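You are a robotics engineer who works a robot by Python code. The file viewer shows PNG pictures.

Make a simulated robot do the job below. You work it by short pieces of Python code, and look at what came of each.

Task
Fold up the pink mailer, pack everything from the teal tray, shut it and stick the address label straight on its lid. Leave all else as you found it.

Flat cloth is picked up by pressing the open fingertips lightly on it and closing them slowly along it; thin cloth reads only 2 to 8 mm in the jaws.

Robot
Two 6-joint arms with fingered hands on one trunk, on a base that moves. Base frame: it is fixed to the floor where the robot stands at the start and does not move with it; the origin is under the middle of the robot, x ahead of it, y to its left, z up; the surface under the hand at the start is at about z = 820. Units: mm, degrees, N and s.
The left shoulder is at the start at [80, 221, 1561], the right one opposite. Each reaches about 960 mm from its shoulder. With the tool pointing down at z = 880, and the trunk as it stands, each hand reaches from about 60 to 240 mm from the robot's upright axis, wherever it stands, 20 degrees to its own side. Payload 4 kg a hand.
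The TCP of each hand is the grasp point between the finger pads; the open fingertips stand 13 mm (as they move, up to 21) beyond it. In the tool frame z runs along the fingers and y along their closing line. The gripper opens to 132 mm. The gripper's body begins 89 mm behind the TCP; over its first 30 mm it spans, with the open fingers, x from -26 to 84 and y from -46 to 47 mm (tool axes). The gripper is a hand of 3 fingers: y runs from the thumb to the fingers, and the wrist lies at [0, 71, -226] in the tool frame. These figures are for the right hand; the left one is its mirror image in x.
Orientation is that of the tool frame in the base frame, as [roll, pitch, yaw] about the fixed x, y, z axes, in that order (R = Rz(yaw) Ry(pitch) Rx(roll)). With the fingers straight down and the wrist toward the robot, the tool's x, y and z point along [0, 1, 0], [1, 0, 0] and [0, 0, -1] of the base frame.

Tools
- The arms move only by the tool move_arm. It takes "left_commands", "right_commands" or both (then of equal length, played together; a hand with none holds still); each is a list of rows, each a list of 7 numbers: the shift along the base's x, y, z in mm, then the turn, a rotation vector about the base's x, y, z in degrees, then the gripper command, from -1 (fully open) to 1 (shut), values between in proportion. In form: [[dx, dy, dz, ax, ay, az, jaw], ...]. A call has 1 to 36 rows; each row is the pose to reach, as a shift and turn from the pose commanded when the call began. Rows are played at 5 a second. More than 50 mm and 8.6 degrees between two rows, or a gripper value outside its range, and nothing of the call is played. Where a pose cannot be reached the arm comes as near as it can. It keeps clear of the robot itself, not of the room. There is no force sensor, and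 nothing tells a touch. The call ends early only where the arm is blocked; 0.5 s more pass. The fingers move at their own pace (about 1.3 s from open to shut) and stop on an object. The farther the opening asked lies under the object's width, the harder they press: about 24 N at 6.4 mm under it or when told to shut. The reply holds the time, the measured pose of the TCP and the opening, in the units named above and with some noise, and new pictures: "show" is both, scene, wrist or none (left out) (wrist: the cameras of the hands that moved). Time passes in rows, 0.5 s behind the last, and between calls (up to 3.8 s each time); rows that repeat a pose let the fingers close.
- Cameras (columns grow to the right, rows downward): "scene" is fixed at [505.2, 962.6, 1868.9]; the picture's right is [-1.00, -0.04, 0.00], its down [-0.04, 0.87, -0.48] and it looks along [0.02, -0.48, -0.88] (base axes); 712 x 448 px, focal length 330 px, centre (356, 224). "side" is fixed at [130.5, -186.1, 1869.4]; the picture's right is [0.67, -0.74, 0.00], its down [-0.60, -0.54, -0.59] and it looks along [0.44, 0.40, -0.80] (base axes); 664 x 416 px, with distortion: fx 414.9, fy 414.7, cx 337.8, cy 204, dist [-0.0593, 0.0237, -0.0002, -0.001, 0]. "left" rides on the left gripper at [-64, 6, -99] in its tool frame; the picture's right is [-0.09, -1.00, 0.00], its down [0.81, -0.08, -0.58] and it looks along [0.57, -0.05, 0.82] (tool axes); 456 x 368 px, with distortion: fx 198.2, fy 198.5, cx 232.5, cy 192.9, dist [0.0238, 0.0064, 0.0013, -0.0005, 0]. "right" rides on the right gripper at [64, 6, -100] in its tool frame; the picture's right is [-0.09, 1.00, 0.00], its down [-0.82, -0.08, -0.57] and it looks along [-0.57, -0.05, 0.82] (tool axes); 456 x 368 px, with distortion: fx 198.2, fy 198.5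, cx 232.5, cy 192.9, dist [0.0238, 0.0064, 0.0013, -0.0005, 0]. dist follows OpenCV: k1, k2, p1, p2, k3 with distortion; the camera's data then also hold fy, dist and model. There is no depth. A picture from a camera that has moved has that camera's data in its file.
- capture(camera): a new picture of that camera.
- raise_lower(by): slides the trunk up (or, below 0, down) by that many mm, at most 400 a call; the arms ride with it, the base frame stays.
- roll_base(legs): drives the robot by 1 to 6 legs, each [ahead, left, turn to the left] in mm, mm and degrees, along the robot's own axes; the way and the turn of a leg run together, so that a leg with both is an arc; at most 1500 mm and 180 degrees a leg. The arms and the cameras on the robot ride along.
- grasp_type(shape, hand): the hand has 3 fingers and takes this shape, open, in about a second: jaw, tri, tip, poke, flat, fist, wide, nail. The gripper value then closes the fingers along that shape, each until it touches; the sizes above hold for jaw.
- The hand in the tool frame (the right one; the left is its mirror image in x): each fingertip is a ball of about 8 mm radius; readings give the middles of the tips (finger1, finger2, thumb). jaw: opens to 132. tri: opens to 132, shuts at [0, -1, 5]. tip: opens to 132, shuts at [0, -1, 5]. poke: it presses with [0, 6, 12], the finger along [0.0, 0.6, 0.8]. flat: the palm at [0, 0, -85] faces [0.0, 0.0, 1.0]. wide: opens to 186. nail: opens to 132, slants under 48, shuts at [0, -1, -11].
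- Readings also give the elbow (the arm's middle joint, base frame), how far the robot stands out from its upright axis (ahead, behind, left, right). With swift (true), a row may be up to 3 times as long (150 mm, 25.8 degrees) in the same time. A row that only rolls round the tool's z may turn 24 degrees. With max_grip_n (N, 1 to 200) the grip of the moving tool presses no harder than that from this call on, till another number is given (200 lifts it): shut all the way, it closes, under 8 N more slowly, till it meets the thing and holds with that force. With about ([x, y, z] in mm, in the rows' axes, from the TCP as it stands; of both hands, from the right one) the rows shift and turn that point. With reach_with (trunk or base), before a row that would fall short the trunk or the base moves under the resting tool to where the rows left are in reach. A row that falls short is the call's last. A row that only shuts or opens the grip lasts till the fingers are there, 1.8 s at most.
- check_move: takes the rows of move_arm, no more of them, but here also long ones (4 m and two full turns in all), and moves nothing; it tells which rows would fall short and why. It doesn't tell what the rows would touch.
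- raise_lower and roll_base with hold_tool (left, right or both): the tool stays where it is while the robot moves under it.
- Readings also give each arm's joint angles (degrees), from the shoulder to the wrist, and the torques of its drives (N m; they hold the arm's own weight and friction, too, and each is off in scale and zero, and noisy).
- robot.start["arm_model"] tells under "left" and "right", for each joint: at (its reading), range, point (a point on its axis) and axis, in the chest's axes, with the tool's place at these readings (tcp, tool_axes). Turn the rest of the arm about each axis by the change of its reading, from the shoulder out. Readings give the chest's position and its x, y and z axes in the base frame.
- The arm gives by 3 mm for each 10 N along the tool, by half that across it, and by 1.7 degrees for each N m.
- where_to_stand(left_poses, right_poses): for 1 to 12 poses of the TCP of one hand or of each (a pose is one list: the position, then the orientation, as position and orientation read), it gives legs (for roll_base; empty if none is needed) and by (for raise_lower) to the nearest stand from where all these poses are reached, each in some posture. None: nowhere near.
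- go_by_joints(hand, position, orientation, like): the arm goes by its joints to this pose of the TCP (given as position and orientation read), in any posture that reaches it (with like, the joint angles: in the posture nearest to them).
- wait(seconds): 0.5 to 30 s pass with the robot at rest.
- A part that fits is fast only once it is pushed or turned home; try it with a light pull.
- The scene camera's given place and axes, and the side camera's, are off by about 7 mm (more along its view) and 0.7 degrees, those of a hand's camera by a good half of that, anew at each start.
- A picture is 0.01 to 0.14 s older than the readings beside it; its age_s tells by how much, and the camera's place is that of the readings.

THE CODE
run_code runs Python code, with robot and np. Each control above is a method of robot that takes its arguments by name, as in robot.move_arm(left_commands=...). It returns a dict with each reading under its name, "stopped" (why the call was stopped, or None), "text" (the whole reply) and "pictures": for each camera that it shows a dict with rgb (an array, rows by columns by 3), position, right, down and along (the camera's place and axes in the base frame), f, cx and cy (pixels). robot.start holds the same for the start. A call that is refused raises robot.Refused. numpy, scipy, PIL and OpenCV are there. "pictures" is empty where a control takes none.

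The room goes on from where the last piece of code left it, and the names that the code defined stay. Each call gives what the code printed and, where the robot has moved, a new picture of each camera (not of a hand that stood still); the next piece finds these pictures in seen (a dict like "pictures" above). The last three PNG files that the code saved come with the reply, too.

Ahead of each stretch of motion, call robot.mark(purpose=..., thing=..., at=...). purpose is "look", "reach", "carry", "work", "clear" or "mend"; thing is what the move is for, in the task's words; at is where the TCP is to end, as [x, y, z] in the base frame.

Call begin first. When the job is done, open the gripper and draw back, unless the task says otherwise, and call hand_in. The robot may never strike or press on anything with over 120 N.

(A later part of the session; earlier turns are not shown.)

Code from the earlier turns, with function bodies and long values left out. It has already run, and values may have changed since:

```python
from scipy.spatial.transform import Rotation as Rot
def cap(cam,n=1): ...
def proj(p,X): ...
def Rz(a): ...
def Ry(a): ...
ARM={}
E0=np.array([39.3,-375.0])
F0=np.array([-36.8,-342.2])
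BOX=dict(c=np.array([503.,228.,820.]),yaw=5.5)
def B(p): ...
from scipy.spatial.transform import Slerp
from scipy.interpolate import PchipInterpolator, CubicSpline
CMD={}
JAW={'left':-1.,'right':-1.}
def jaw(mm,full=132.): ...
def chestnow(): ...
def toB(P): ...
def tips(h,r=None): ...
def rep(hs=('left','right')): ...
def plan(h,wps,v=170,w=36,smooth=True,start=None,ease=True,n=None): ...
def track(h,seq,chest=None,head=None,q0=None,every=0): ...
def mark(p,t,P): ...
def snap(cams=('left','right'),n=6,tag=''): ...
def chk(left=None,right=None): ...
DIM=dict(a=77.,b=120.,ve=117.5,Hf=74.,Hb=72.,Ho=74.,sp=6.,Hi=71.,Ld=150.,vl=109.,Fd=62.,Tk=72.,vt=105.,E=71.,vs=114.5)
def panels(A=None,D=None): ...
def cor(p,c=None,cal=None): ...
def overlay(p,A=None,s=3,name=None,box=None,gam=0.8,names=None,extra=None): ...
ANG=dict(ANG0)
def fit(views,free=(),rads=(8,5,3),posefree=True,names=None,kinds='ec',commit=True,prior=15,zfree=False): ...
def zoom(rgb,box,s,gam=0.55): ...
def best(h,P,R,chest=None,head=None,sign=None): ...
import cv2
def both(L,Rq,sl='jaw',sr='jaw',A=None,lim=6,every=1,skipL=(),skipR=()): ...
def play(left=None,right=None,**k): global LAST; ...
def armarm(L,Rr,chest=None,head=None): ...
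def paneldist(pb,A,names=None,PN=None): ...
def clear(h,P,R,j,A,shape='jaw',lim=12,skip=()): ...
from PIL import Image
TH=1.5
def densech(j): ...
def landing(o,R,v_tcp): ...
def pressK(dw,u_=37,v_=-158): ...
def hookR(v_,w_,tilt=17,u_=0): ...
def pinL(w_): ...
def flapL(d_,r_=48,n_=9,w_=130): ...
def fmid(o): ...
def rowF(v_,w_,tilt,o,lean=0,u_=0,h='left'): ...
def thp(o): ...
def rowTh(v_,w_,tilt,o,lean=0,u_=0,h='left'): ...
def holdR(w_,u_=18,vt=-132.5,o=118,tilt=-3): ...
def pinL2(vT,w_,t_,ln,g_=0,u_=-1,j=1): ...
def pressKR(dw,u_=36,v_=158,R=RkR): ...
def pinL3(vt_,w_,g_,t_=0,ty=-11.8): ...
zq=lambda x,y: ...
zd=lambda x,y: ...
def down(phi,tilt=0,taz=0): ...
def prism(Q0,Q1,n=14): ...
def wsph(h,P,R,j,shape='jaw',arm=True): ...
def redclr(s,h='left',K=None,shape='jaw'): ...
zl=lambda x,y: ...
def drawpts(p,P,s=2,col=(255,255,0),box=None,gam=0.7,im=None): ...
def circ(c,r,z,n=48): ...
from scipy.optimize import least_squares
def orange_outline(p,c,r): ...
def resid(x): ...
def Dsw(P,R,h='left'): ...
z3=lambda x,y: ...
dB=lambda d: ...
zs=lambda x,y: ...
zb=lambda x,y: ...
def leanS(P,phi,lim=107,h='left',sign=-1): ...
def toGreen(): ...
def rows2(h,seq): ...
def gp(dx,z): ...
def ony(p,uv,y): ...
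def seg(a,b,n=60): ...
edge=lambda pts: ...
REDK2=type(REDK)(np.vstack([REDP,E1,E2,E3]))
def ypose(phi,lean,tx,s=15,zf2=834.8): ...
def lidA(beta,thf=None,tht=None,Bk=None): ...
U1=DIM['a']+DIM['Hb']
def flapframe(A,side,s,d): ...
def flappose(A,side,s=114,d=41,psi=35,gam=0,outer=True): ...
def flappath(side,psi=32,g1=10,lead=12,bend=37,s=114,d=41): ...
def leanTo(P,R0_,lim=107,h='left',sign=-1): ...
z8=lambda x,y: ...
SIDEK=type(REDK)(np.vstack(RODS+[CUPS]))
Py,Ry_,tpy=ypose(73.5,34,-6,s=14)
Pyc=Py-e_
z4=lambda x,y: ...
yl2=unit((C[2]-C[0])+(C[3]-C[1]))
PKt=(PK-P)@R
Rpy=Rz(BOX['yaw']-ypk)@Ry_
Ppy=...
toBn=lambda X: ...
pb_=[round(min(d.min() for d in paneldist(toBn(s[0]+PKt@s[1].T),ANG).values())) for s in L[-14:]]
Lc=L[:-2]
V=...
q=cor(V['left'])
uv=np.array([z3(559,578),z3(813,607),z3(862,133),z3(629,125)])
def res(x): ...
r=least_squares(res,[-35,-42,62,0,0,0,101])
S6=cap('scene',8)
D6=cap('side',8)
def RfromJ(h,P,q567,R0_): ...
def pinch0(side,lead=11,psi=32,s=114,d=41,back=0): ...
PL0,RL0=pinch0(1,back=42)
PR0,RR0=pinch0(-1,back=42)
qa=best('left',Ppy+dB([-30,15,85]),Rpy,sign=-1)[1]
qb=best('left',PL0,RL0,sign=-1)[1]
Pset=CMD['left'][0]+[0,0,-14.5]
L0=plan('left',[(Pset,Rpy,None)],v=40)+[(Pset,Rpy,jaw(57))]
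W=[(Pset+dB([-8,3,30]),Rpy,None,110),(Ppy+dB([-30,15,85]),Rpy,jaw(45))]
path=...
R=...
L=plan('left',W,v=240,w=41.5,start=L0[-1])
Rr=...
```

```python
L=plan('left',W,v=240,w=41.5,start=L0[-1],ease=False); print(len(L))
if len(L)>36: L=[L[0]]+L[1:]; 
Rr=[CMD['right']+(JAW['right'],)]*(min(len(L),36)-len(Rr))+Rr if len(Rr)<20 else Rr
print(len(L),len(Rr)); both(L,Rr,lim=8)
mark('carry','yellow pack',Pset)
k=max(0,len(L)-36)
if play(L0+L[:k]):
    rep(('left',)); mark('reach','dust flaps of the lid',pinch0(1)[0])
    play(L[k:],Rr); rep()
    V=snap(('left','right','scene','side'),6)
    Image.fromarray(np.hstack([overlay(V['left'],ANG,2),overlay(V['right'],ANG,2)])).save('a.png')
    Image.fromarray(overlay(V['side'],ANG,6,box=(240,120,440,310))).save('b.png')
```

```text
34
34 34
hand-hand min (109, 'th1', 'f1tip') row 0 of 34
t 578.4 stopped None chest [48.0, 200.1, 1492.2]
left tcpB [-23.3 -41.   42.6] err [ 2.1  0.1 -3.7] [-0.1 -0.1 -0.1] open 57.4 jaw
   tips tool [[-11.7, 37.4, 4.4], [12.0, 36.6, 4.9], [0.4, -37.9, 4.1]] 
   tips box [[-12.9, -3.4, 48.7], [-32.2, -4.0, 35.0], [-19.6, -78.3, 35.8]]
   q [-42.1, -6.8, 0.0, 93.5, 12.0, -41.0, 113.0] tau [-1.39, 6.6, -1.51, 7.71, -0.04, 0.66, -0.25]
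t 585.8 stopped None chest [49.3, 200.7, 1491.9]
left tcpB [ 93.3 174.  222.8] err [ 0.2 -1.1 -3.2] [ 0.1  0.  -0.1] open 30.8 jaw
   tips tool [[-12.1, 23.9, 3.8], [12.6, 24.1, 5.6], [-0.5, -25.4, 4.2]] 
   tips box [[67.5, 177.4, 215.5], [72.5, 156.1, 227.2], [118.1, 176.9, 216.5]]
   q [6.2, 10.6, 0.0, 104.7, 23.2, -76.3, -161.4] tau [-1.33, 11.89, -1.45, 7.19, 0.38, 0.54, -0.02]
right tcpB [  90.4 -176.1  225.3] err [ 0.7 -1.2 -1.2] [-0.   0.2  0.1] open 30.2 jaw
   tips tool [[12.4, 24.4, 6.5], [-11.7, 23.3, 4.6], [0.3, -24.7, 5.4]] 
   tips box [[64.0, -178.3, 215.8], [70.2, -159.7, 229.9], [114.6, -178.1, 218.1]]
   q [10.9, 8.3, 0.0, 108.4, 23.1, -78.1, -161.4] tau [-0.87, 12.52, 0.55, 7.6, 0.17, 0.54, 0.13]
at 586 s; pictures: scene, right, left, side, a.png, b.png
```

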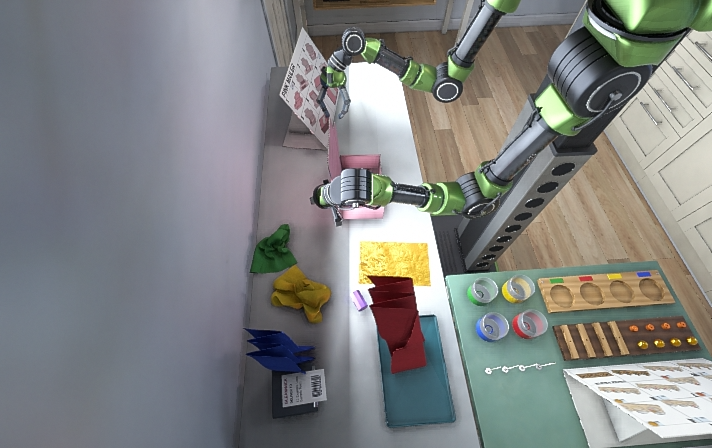

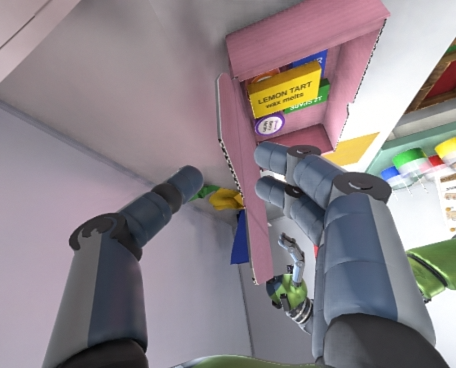

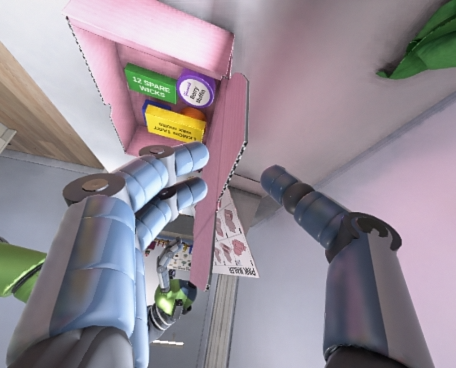

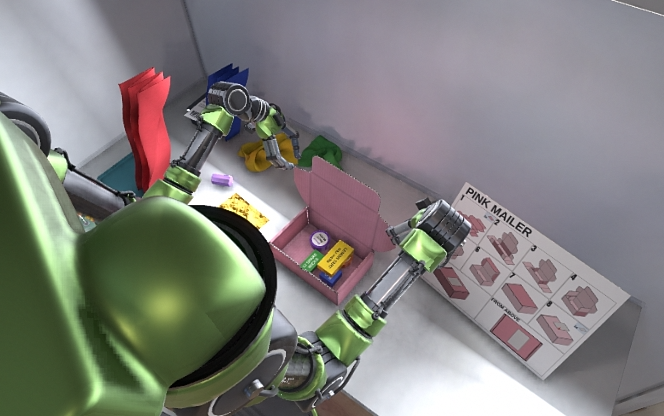

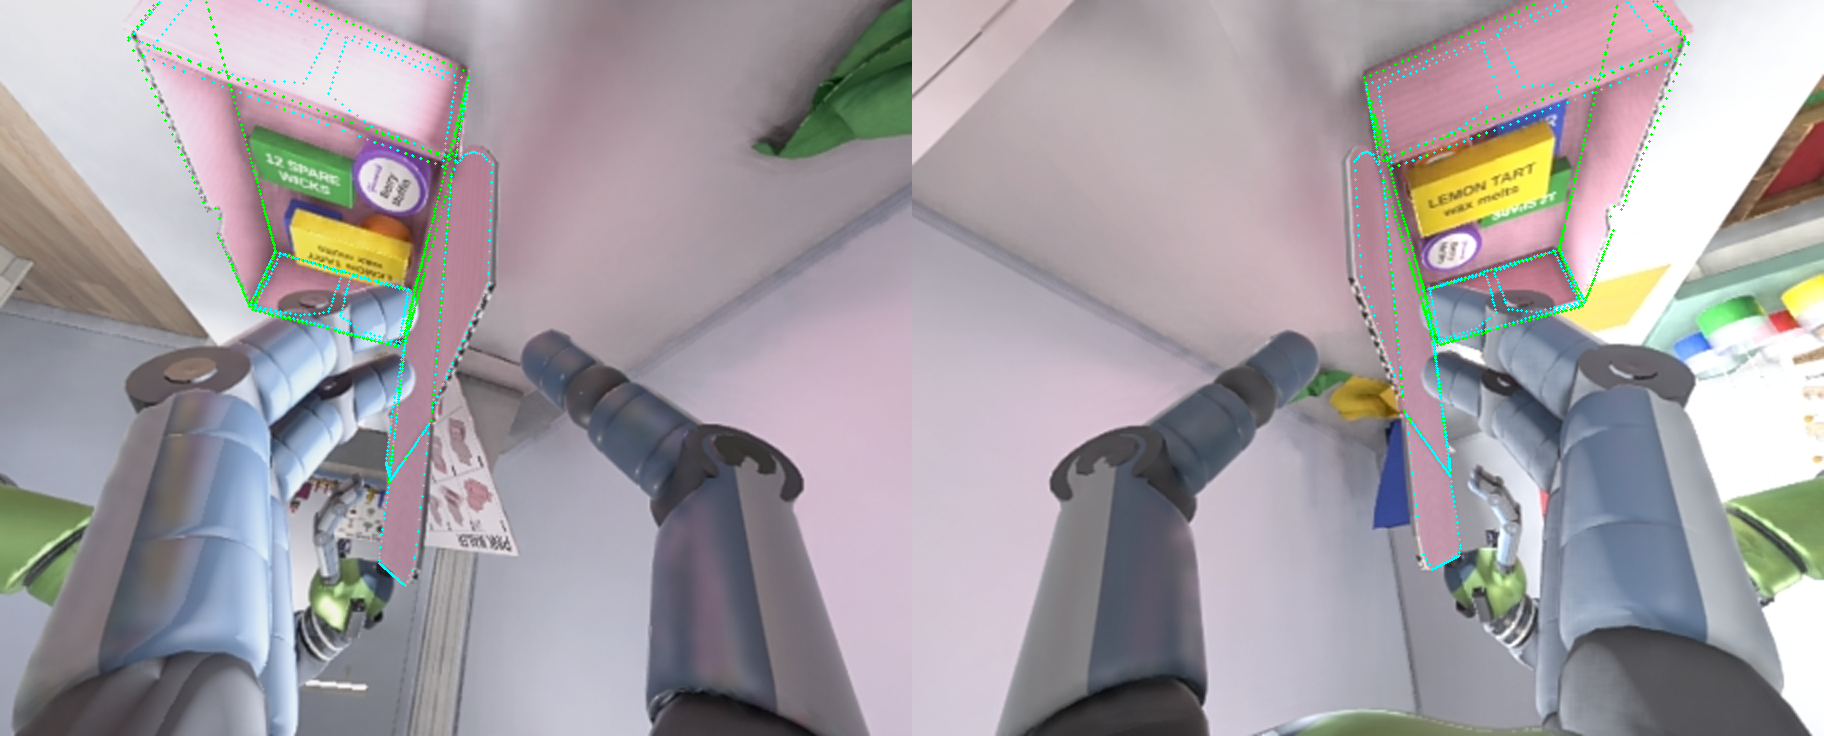

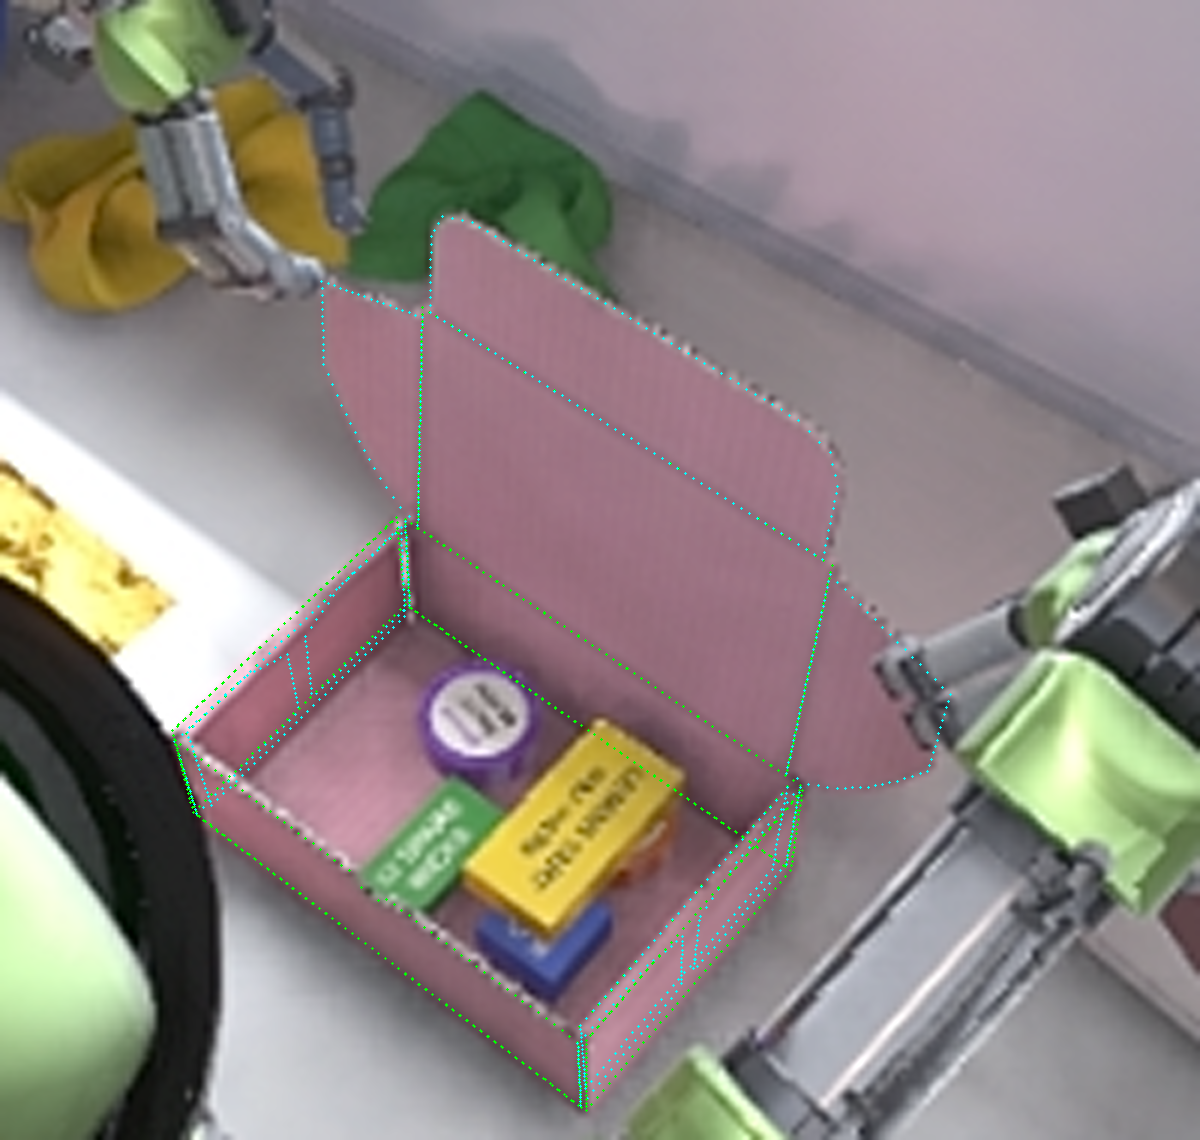

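```python
fit([V['left'],V['right'],V['side']],free=('Bk','lid','dL','dR','tuck','F'))
ERR={'left':dB([0.2,-1.0,-3.0]),'right':dB([0.5,-0.8,-1.2])}
seqs={}
for h,side in (('left',1),('right',-1)):
    P,R=pinch0(side); P=P-ERR[h]
    seqs[h]=plan(h,[(P+R@[0,0,-15.],R,jaw(24)),(P,R,jaw(20))],v=70)+[(P,R,1.0)]
    print(h,clear(h,P+ERR[h],R,jaw(20),ANG,lim=12))
if chk(seqs['left'],seqs['right']):
    mark('reach','dust flaps of the lid',seqs['left'][-1][0]); play(seqs['left'],seqs['right'],max_grip_n=14); rep()
```

```text
fit n [219, 197, 260] med 0.26 c [524.  231.7 822. ] yaw 3.32 {'Bk': 85.2, 'lid': -0.7, 'dL': -4.0, 'dR': -0.5, 'tuck': 0.6, 'F': 93.6}
left f2tip/dL:6 thtip/dL:9 f22/dL:9 th2/dL:9 f1tip/dL:12
right f2tip/dR:7 thtip/dR:9 f22/dR:10 th2/dR:10 f1tip/dR:11
check: ok
t 588.7 stopped None chest [49.6, 200.7, 1491.9]
left tcpB [ 96.5 152.  190.8] err [ 0.  -1.3 -2.8] [-0.1  0.3  0.2] open 0.7 jaw
   tips tool [[-11.3, 5.7, 4.6], [12.0, 8.1, 4.9], [0.1, -8.1, 3.5]] 
   tips box [[88.6, 157.6, 181.5], [91.3, 137.9, 193.9], [104.5, 151.5, 187.1]]
   q [3.0, 9.0, 0.0, 101.1, 21.8, -70.4, -160.7] tau [-0.89, 12.27, -1.44, 7.73, 0.08, 0.73, -0.1]
right tcpB [  95.2 -152.4  191.2] err [ 1.6 -0.8 -0.8] [ 0.  -0.  -0.1] open 2.6 jaw
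   tips tool [[11.9, 4.6, 3.1], [-11.6, 8.6, 4.2], [0.4, -8.6, 3.4]] 
   tips box [[88.3, -159.6, 182.7], [89.4, -138.9, 194.6], [103.6, -152.5, 187.3]]
   q [7.8, 6.1, 0.0, 105.2, 21.5, -71.4, -160.6] tau [0.75, 14.13, -0.13, 8.58, 0.17, 0.64, 0.0]
at 589 s; pictures: scene, right, left, side
```

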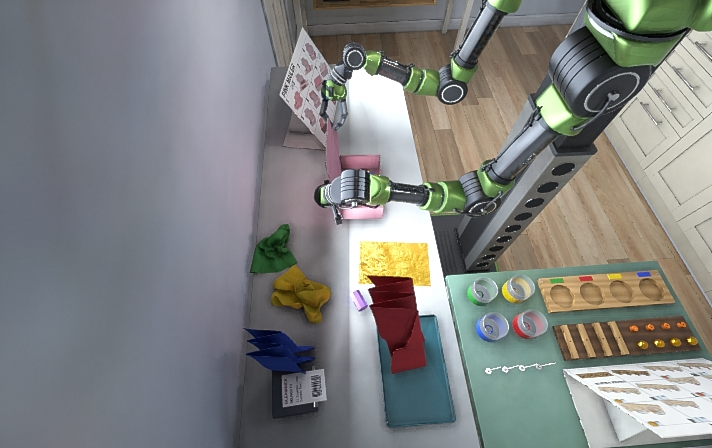

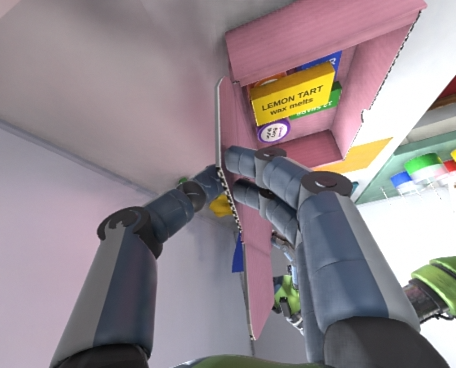

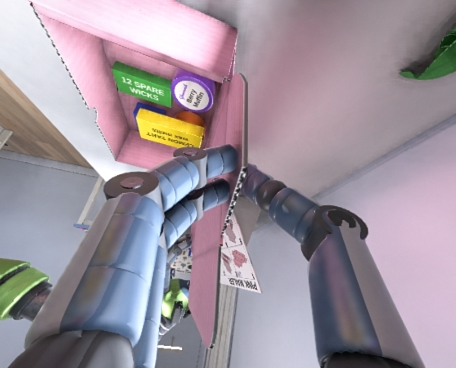

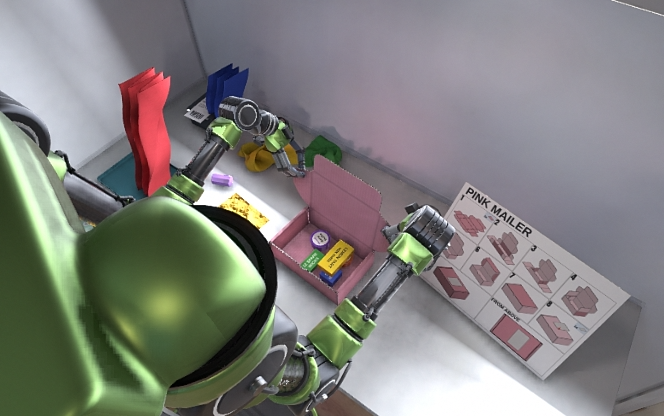

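```python
BK=85.3
def fpose(h,be,thf,gm,lead=0):
    side=1 if h=='left' else -1
    P,R=flappose(lidA(be,thf,Bk=BK),side,114,41,psi=32,gam=gm,outer=False)
    if lead: tp=P+R@[0,-0.5,4.5]; R=Rz(side*lead)@R; P=tp-R@[0,-0.5,4.5]
    return P-ERR[h],R,1.0
ERR={'left':dB([0.2,-1.0,-2.8]),'right':dB([1.0,-0.8,-1.0])}
b0=180-ANG['Bk']-ANG['lid']; print(b0)
key=np.array([[0,b0+1,9,0,3],[1,96,30,2,2],[2,94,52,5,0],[3,90,74,10,0],[4,84,92,14,0],[4.5,80,98,16,0]])
fk=PchipInterpolator(key[:,0],key[:,1:]); ts=np.r_[np.linspace(0,4.2,16),4.4,4.5]
L=[fpose('left',*fk(t)) for t in ts]; Rr=[fpose('right',*fk(t)) for t in ts]
print(np.round(L[0][0]-CMD['left'][0],1),np.round(Rr[0][0]-CMD['right'][0],1),max(np.degrees(Rot.from_matrix(a[1]@b[1].T).magnitude()) for a,b in zip(L,L[1:])))
track('left',L); track('right',Rr); print(min(armarm(a,b) for a,b in zip(L,Rr)))
for t,s in list(zip(ts,L))[::4]: print(clear('left',*s,lidA(fk(t)[0],fk(t)[1],Bk=BK),lim=12,skip=('dL',)))
if chk(L,Rr):
    mark('work','dust flaps of the lid',L[-1][0]); play(L,Rr); rep()
    ANG.update(lidA(80,98,Bk=BK)); V=snap(('left','right','scene','side'),6)
    Image.fromarray(np.hstack([overlay(V['left'],ANG,2),overlay(V['right'],ANG,2)])).save('a.png')
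    Image.fromarray(overlay(V['side'],ANG,6,box=(240,120,440,310))).save('b.png')
```

```text
95.45999792502774
[-7.3 -0.7  0.6] [-5.3  0.1  0.4] 5.6931276061335065
left 18 rows, margin 12.7 max step 7.5 end [-29. -11. 118. -42. -86. -51.]
right 18 rows, margin 13.3 max step 7.6 end [-27. -13. 120. -43. -88. -49.]
163





check: ok
t 593.1 stopped None chest [46.7, 201.3, 1490.8]
left tcpB [ 20.  108.6 183.4] err [ 0.5  3.  -1.5] [-0.1  0.1  0.5] open 1.4 jaw
   tips tool [[-12.1, 6.3, 5.0], [12.1, 7.4, 5.1], [0.1, -8.1, 3.5]] 
   tips box [[14.3, 100.0, 173.2], [32.1, 101.9, 189.6], [22.8, 115.8, 179.1]]
   q [-29.2, -10.8, 0.0, 118.1, -42.1, -86.7, -50.5] tau [-3.13, 4.52, -1.54, 6.97, 0.39, 0.59, -0.22]
right tcpB [  18.1 -105.6  184.3] err [-0.6 -1.9  1.2] [-0.1 -0.1 -0.2] open 3.9 jaw
   tips tool [[12.3, 5.9, 4.1], [-11.6, 8.6, 4.2], [0.3, -7.9, 1.5]] 
   tips box [[11.6, -97.6, 174.5], [29.1, -97.8, 191.0], [19.3, -113.0, 181.2]]
   q [-26.4, -13.5, 0.0, 120.6, -42.8, -87.7, -49.1] tau [-0.99, 5.24, 0.63, 7.59, -0.2, 0.61, 0.11]
at 593 s; pictures: scene, right, left, side, a.png, b.png
```

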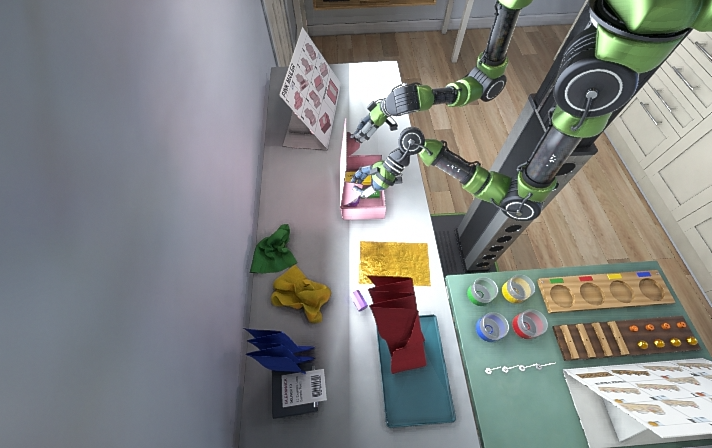

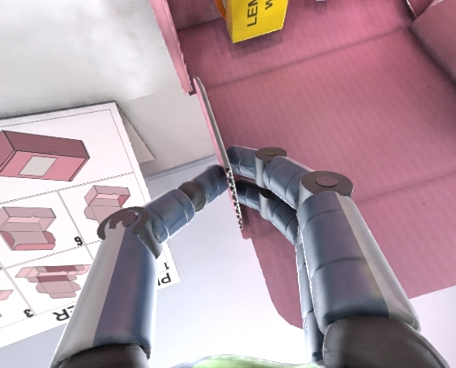

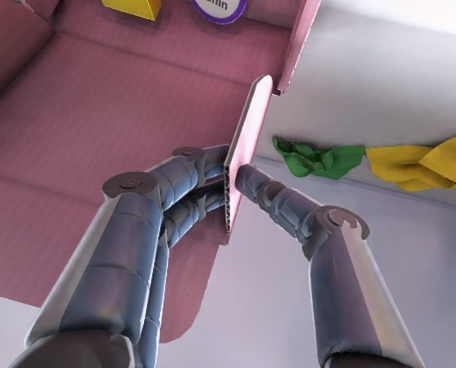

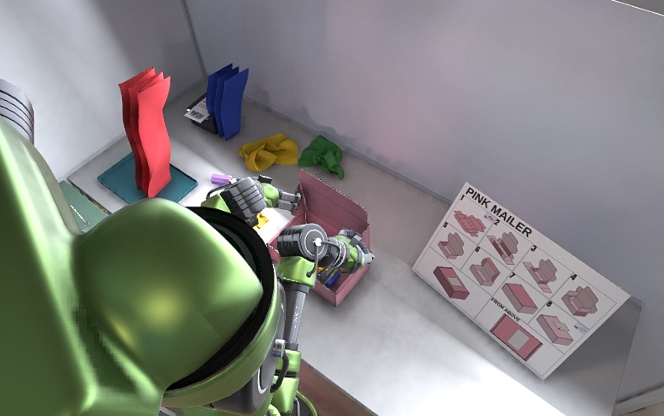

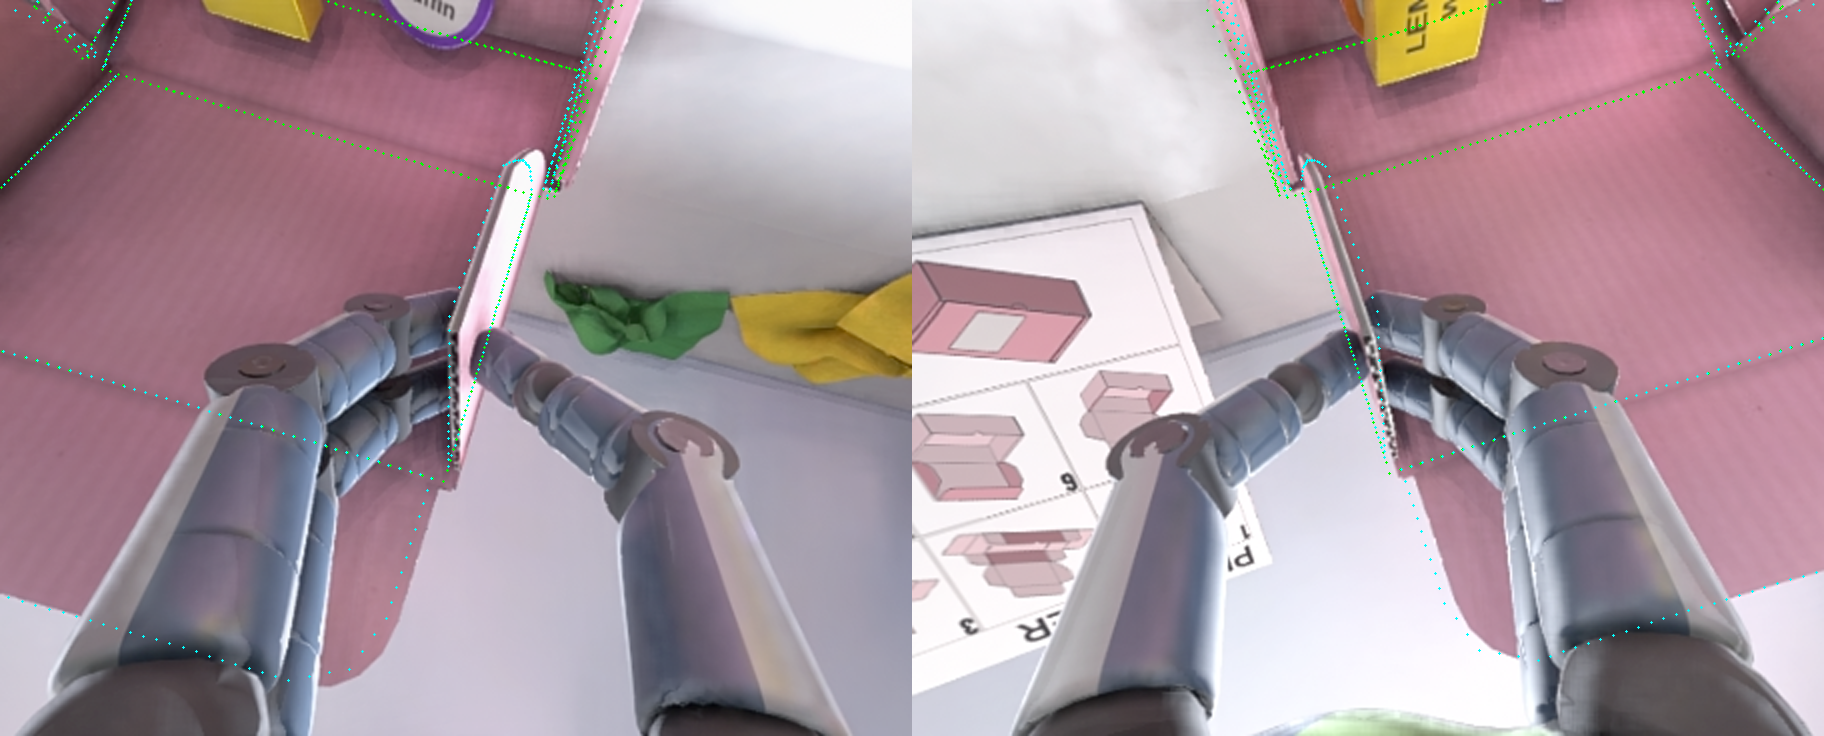

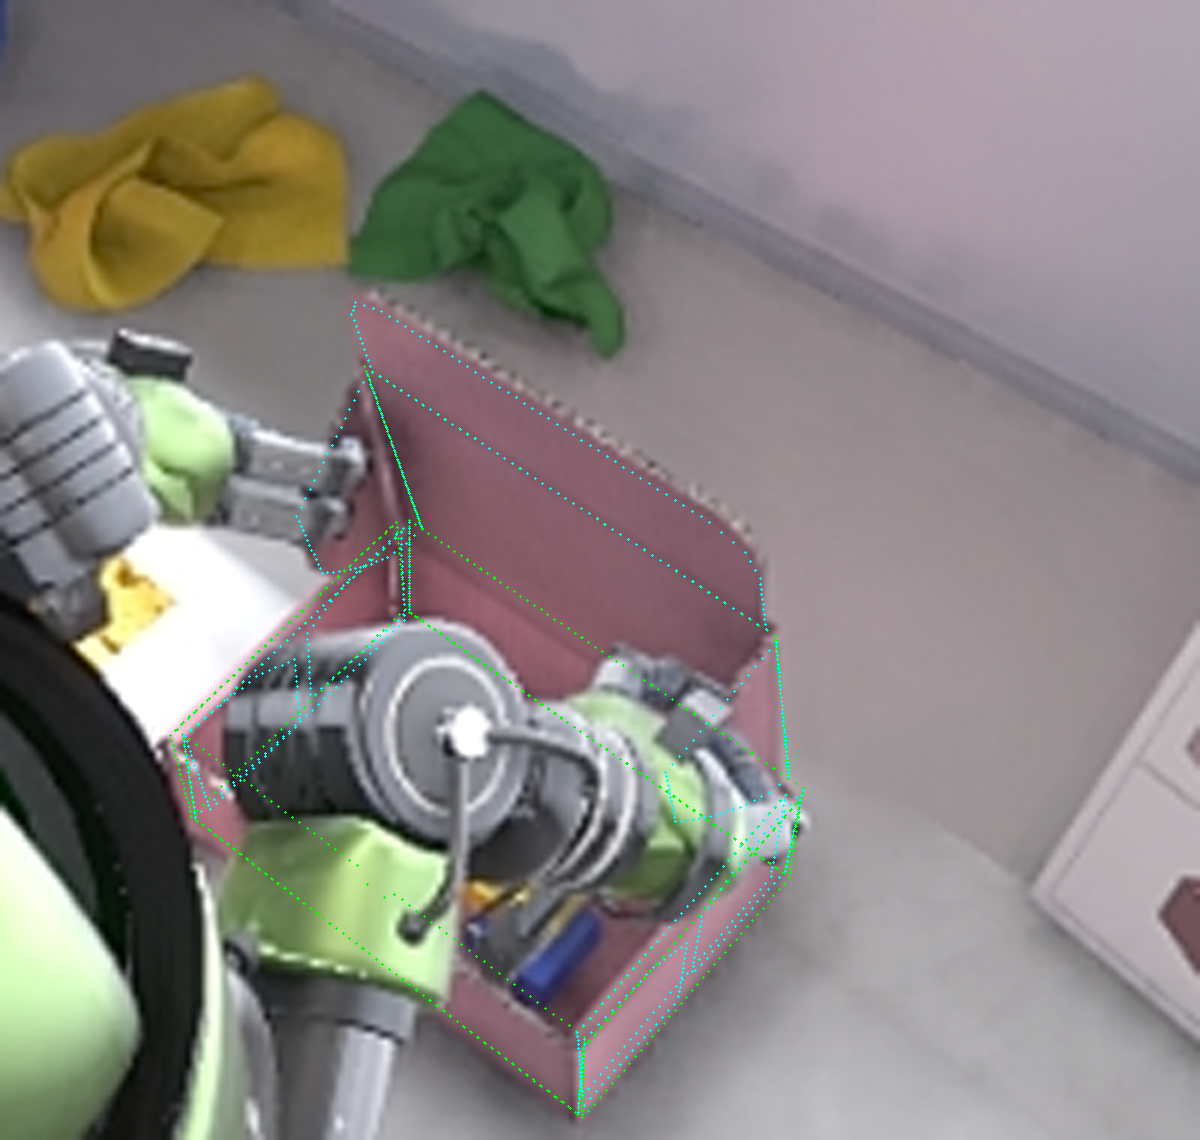

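```python
fit([V['left'],V['right'],V['side'],V['scene']],free=('Bk','lid','dL','dR','tuck'),rads=(12,8,5,3))
Image.fromarray(np.hstack([overlay(V['left'],ANG,5,box=(180,0,340,260),gam=0.7),overlay(V['right'],ANG,5,box=(120,0,280,260),gam=0.7)])).save('a.png')
Image.fromarray(np.hstack([zoom(V['left']['rgb'],(220,0,330,130),7,0.7),zoom(V['right']['rgb'],(135,0,245,130),7,0.7)])).save('b.png')
Image.fromarray(overlay(V['scene'],ANG,9,box=(320,115,410,230))).save('c.png')
for h,side in (('left',1),('right',-1)):
    T=panels(ANG)['dL' if side>0 else 'dR'][0]; print([np.round((toB(t)-[0,0,TH]-T[:3,3])@T[:3,:3]*[1,side,1]-[U1,DIM['vl'],0],1) for t in tips(h)])
```

```text
fit n [94, 84, 147, 36] med 0.31 c [519.06 234.4  822.  ] yaw 3.56 {'Bk': 87.7, 'lid': 8.8, 'dL': 97.4, 'dR': 122.3, 'tuck': 1.7}
[array([105.6,  49.8,   5.8]), array([119.8,  30.2,   6.5]), array([110.5,  38.6,  -8.7])]
[array([107.2,  48.4, -20.6]), array([121.7,  32. , -10.6]), array([113.1,  33.1, -29.2])]
at 593 s; pictures: a.png, b.png, c.png
```

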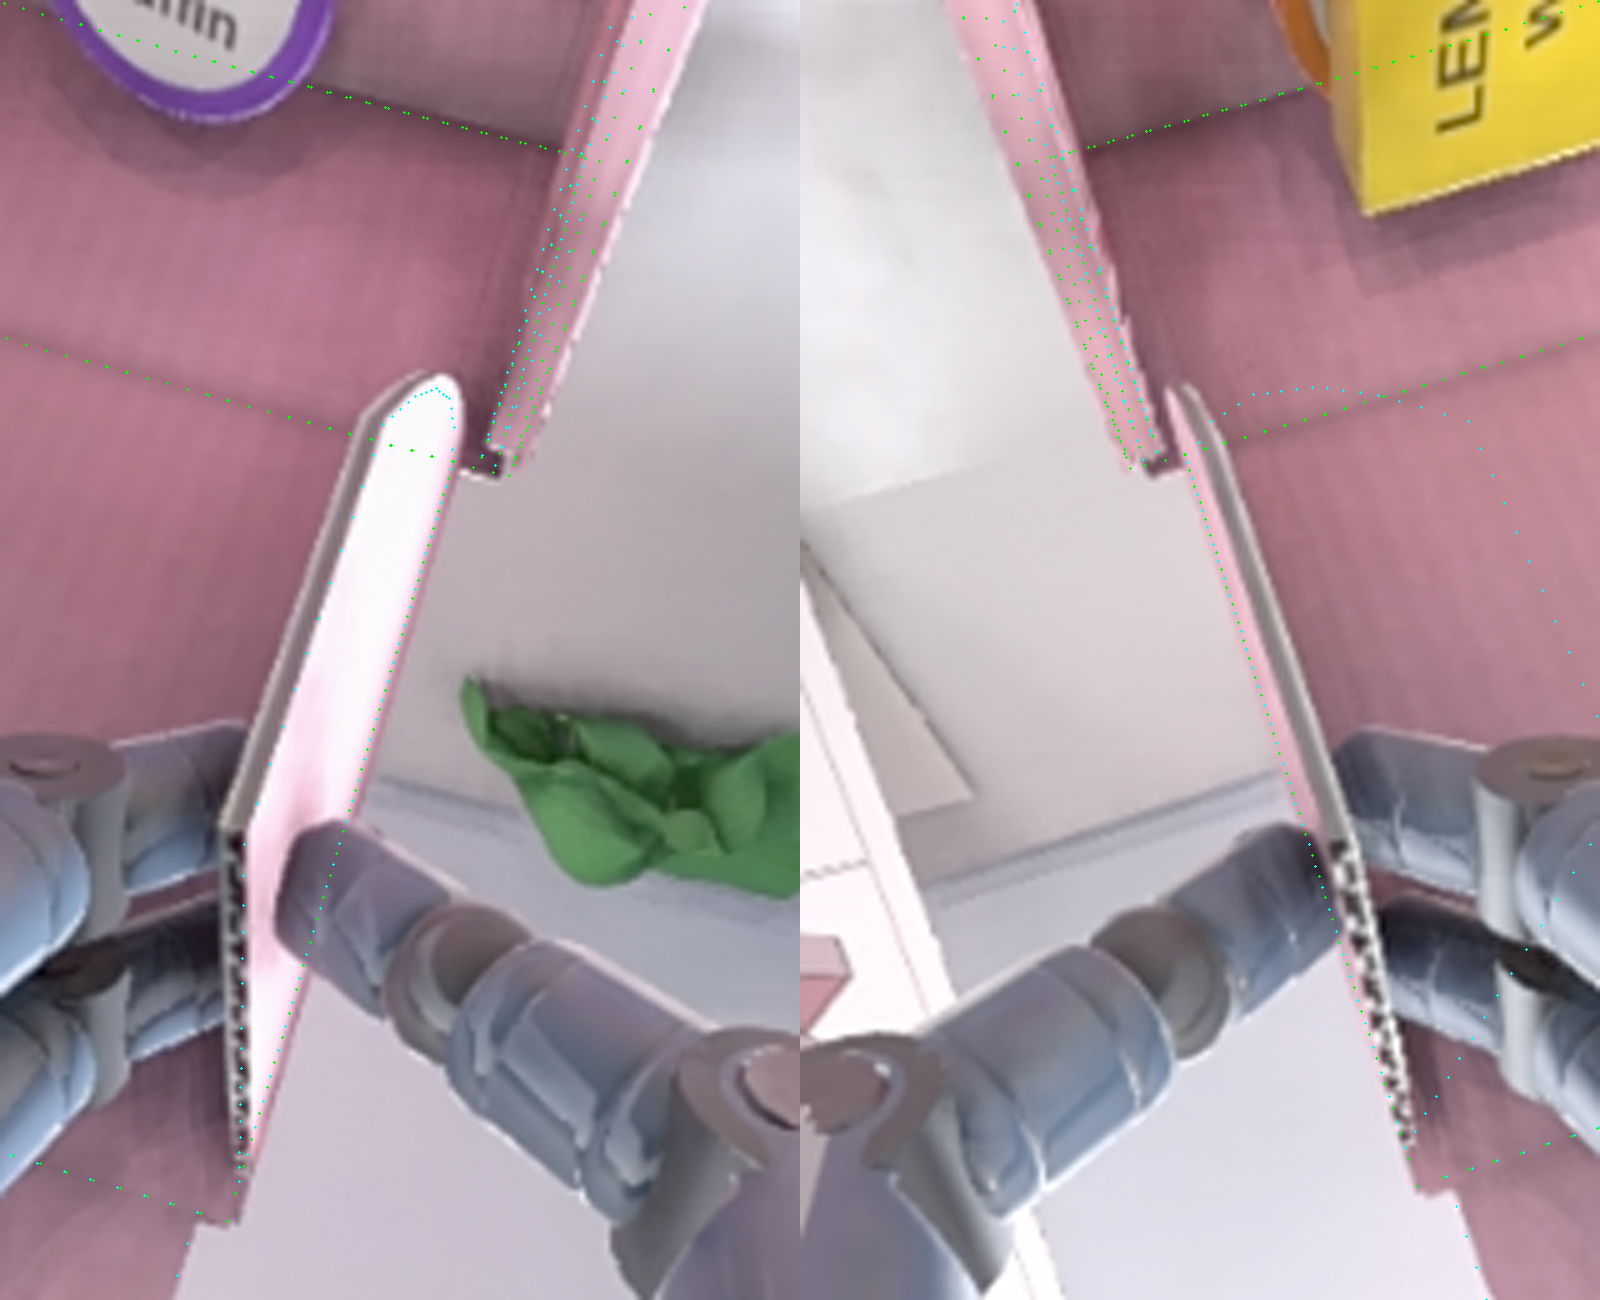

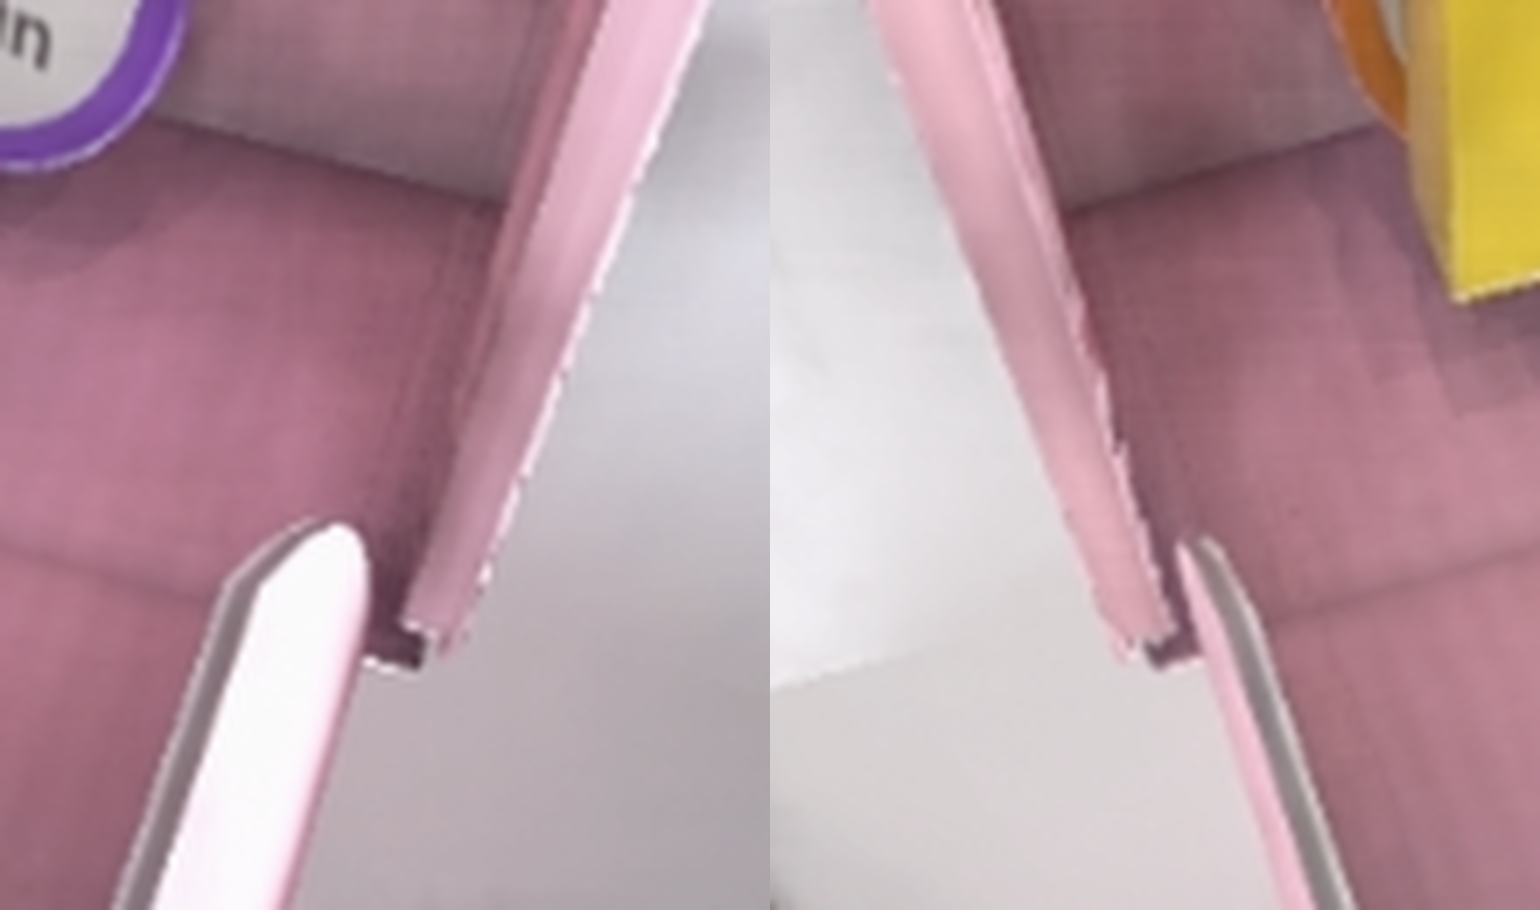

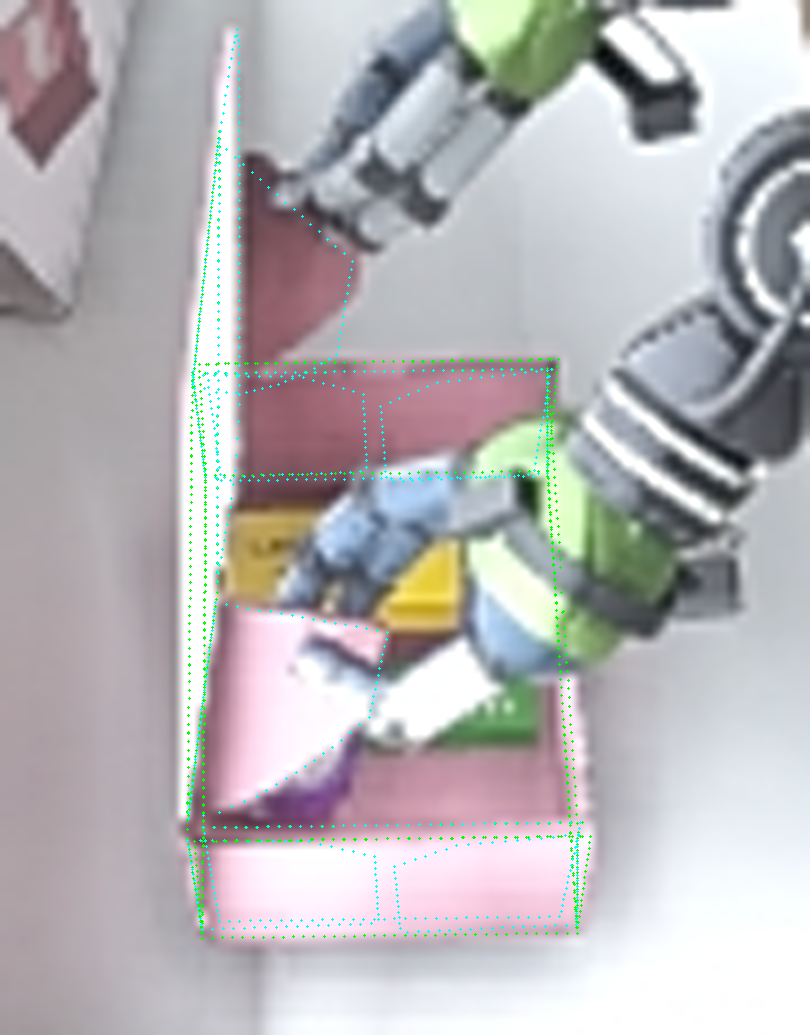

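```python
ANG['dR']=93; fit([V['left'],V['right'],V['side'],V['scene']],free=('Bk','lid','tuck'),rads=(5,3))
def hingeB(A): return np.array([DIM['a']+DIM['Hb']*np.cos(np.radians(A['Bk'])),0,TH+DIM['Hb']*np.sin(np.radians(A['Bk']))])
b0=180-ANG['Bk']-ANG['lid']; Hn=B(hingeB(ANG)); vax=dB([0,1,0]); print(b0,hingeB(ANG))
def swing(h,db,dv_=0):
    Q=Rot.from_rotvec(-vax*np.radians(db)).as_matrix(); P,R=CMD[h]; return Hn+Q@(P-Hn)+vax*dv_,Q@R,1.0
dbs=np.r_[1.5,4,np.linspace(7.5,b0-38-3.5,10),b0-38-1,b0-38]
L=[swing('left',d,-1.0*min(1,d/7)) for d in dbs]; Rr=[swing('right',d,5.0*min(1,d/7)) for d in dbs]
track('left',L); track('right',Rr); print(min(armarm(a,b) for a,b in zip(L,Rr)))
for d,a_,b_ in list(zip(dbs,L,Rr))[-4:]: A=lidA(b0-d,98); print(round(b0-d),clear('left',*a_,A,lim=18,skip=('dL',)),'|',clear('right',*b_,A,lim=18,skip=('dR',)))
if chk(L,Rr):
    mark('work','lid',L[-1][0]); play(L,Rr); rep()
    ANG.update(lidA(38,98)); V=snap(('left','right','scene','side'),6)
    Image.fromarray(np.hstack([overlay(V['left'],ANG,2),overlay(V['right'],ANG,2)])).save('a.png')
    Image.fromarray(overlay(V['side'],ANG,6,box=(240,150,440,320))).save('b.png')
    Image.fromarray(overlay(V['scene'],ANG,9,box=(320,125,420,230))).save('c.png')
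```

```text
fit n [95, 93, 149, 29] med 0.32 c [519.13 234.19 822.  ] yaw 3.60 {'Bk': 87.7, 'lid': 8.8, 'tuck': 1.6}
83.53627944907758 [79.67  0.   73.79]
left 14 rows, margin 29.0 max step 7.6 end [-48. -21.  86. -92. -74.  30.]
right 14 rows, margin 27.3 max step 7.3 end [-49. -22.  86. -90. -78.  31.]
157
45  | 
42  | 
39  | 
38  | f11/F:16
check: ok
t 596.5 stopped None chest [46.2, 200.2, 1491.9]
left tcpB [-38.6 102.8 110.9] err [-0.5  1.1 -1.5] [-0.1 -0.3 -0.1] open 0.4 jaw
   tips tool [[-12.1, 6.3, 5.0], [12.1, 7.4, 5.1], [0.1, -8.1, 3.5]] 
   tips box [[-35.5, 94.3, 99.6], [-34.8, 96.0, 123.8], [-33.6, 110.0, 110.0]]
   q [-49.4, -21.2, 0.0, 85.1, -92.0, -74.6, 30.7] tau [-3.21, 1.29, -1.58, 4.9, -0.53, 0.76, -0.37]
right tcpB [ -39.2 -101.9  111. ] err [-1.1 -0.3  1.2] [ 0.3 -0.   0.2] open 0.5 jaw
   tips tool [[11.3, 6.1, 4.6], [-11.3, 5.8, 5.3], [-0.9, -8.7, 2.7]] 
   tips box [[-36.3, -93.6, 100.6], [-34.7, -96.7, 122.9], [-34.8, -109.9, 110.7]]
   q [-49.4, -22.5, 0.0, 86.1, -89.7, -78.3, 31.2] tau [-0.91, 2.93, 0.55, 8.07, -1.73, -0.18, 0.4]
at 596 s; pictures: scene, right, left, side, a.png, b.png, c.png
```

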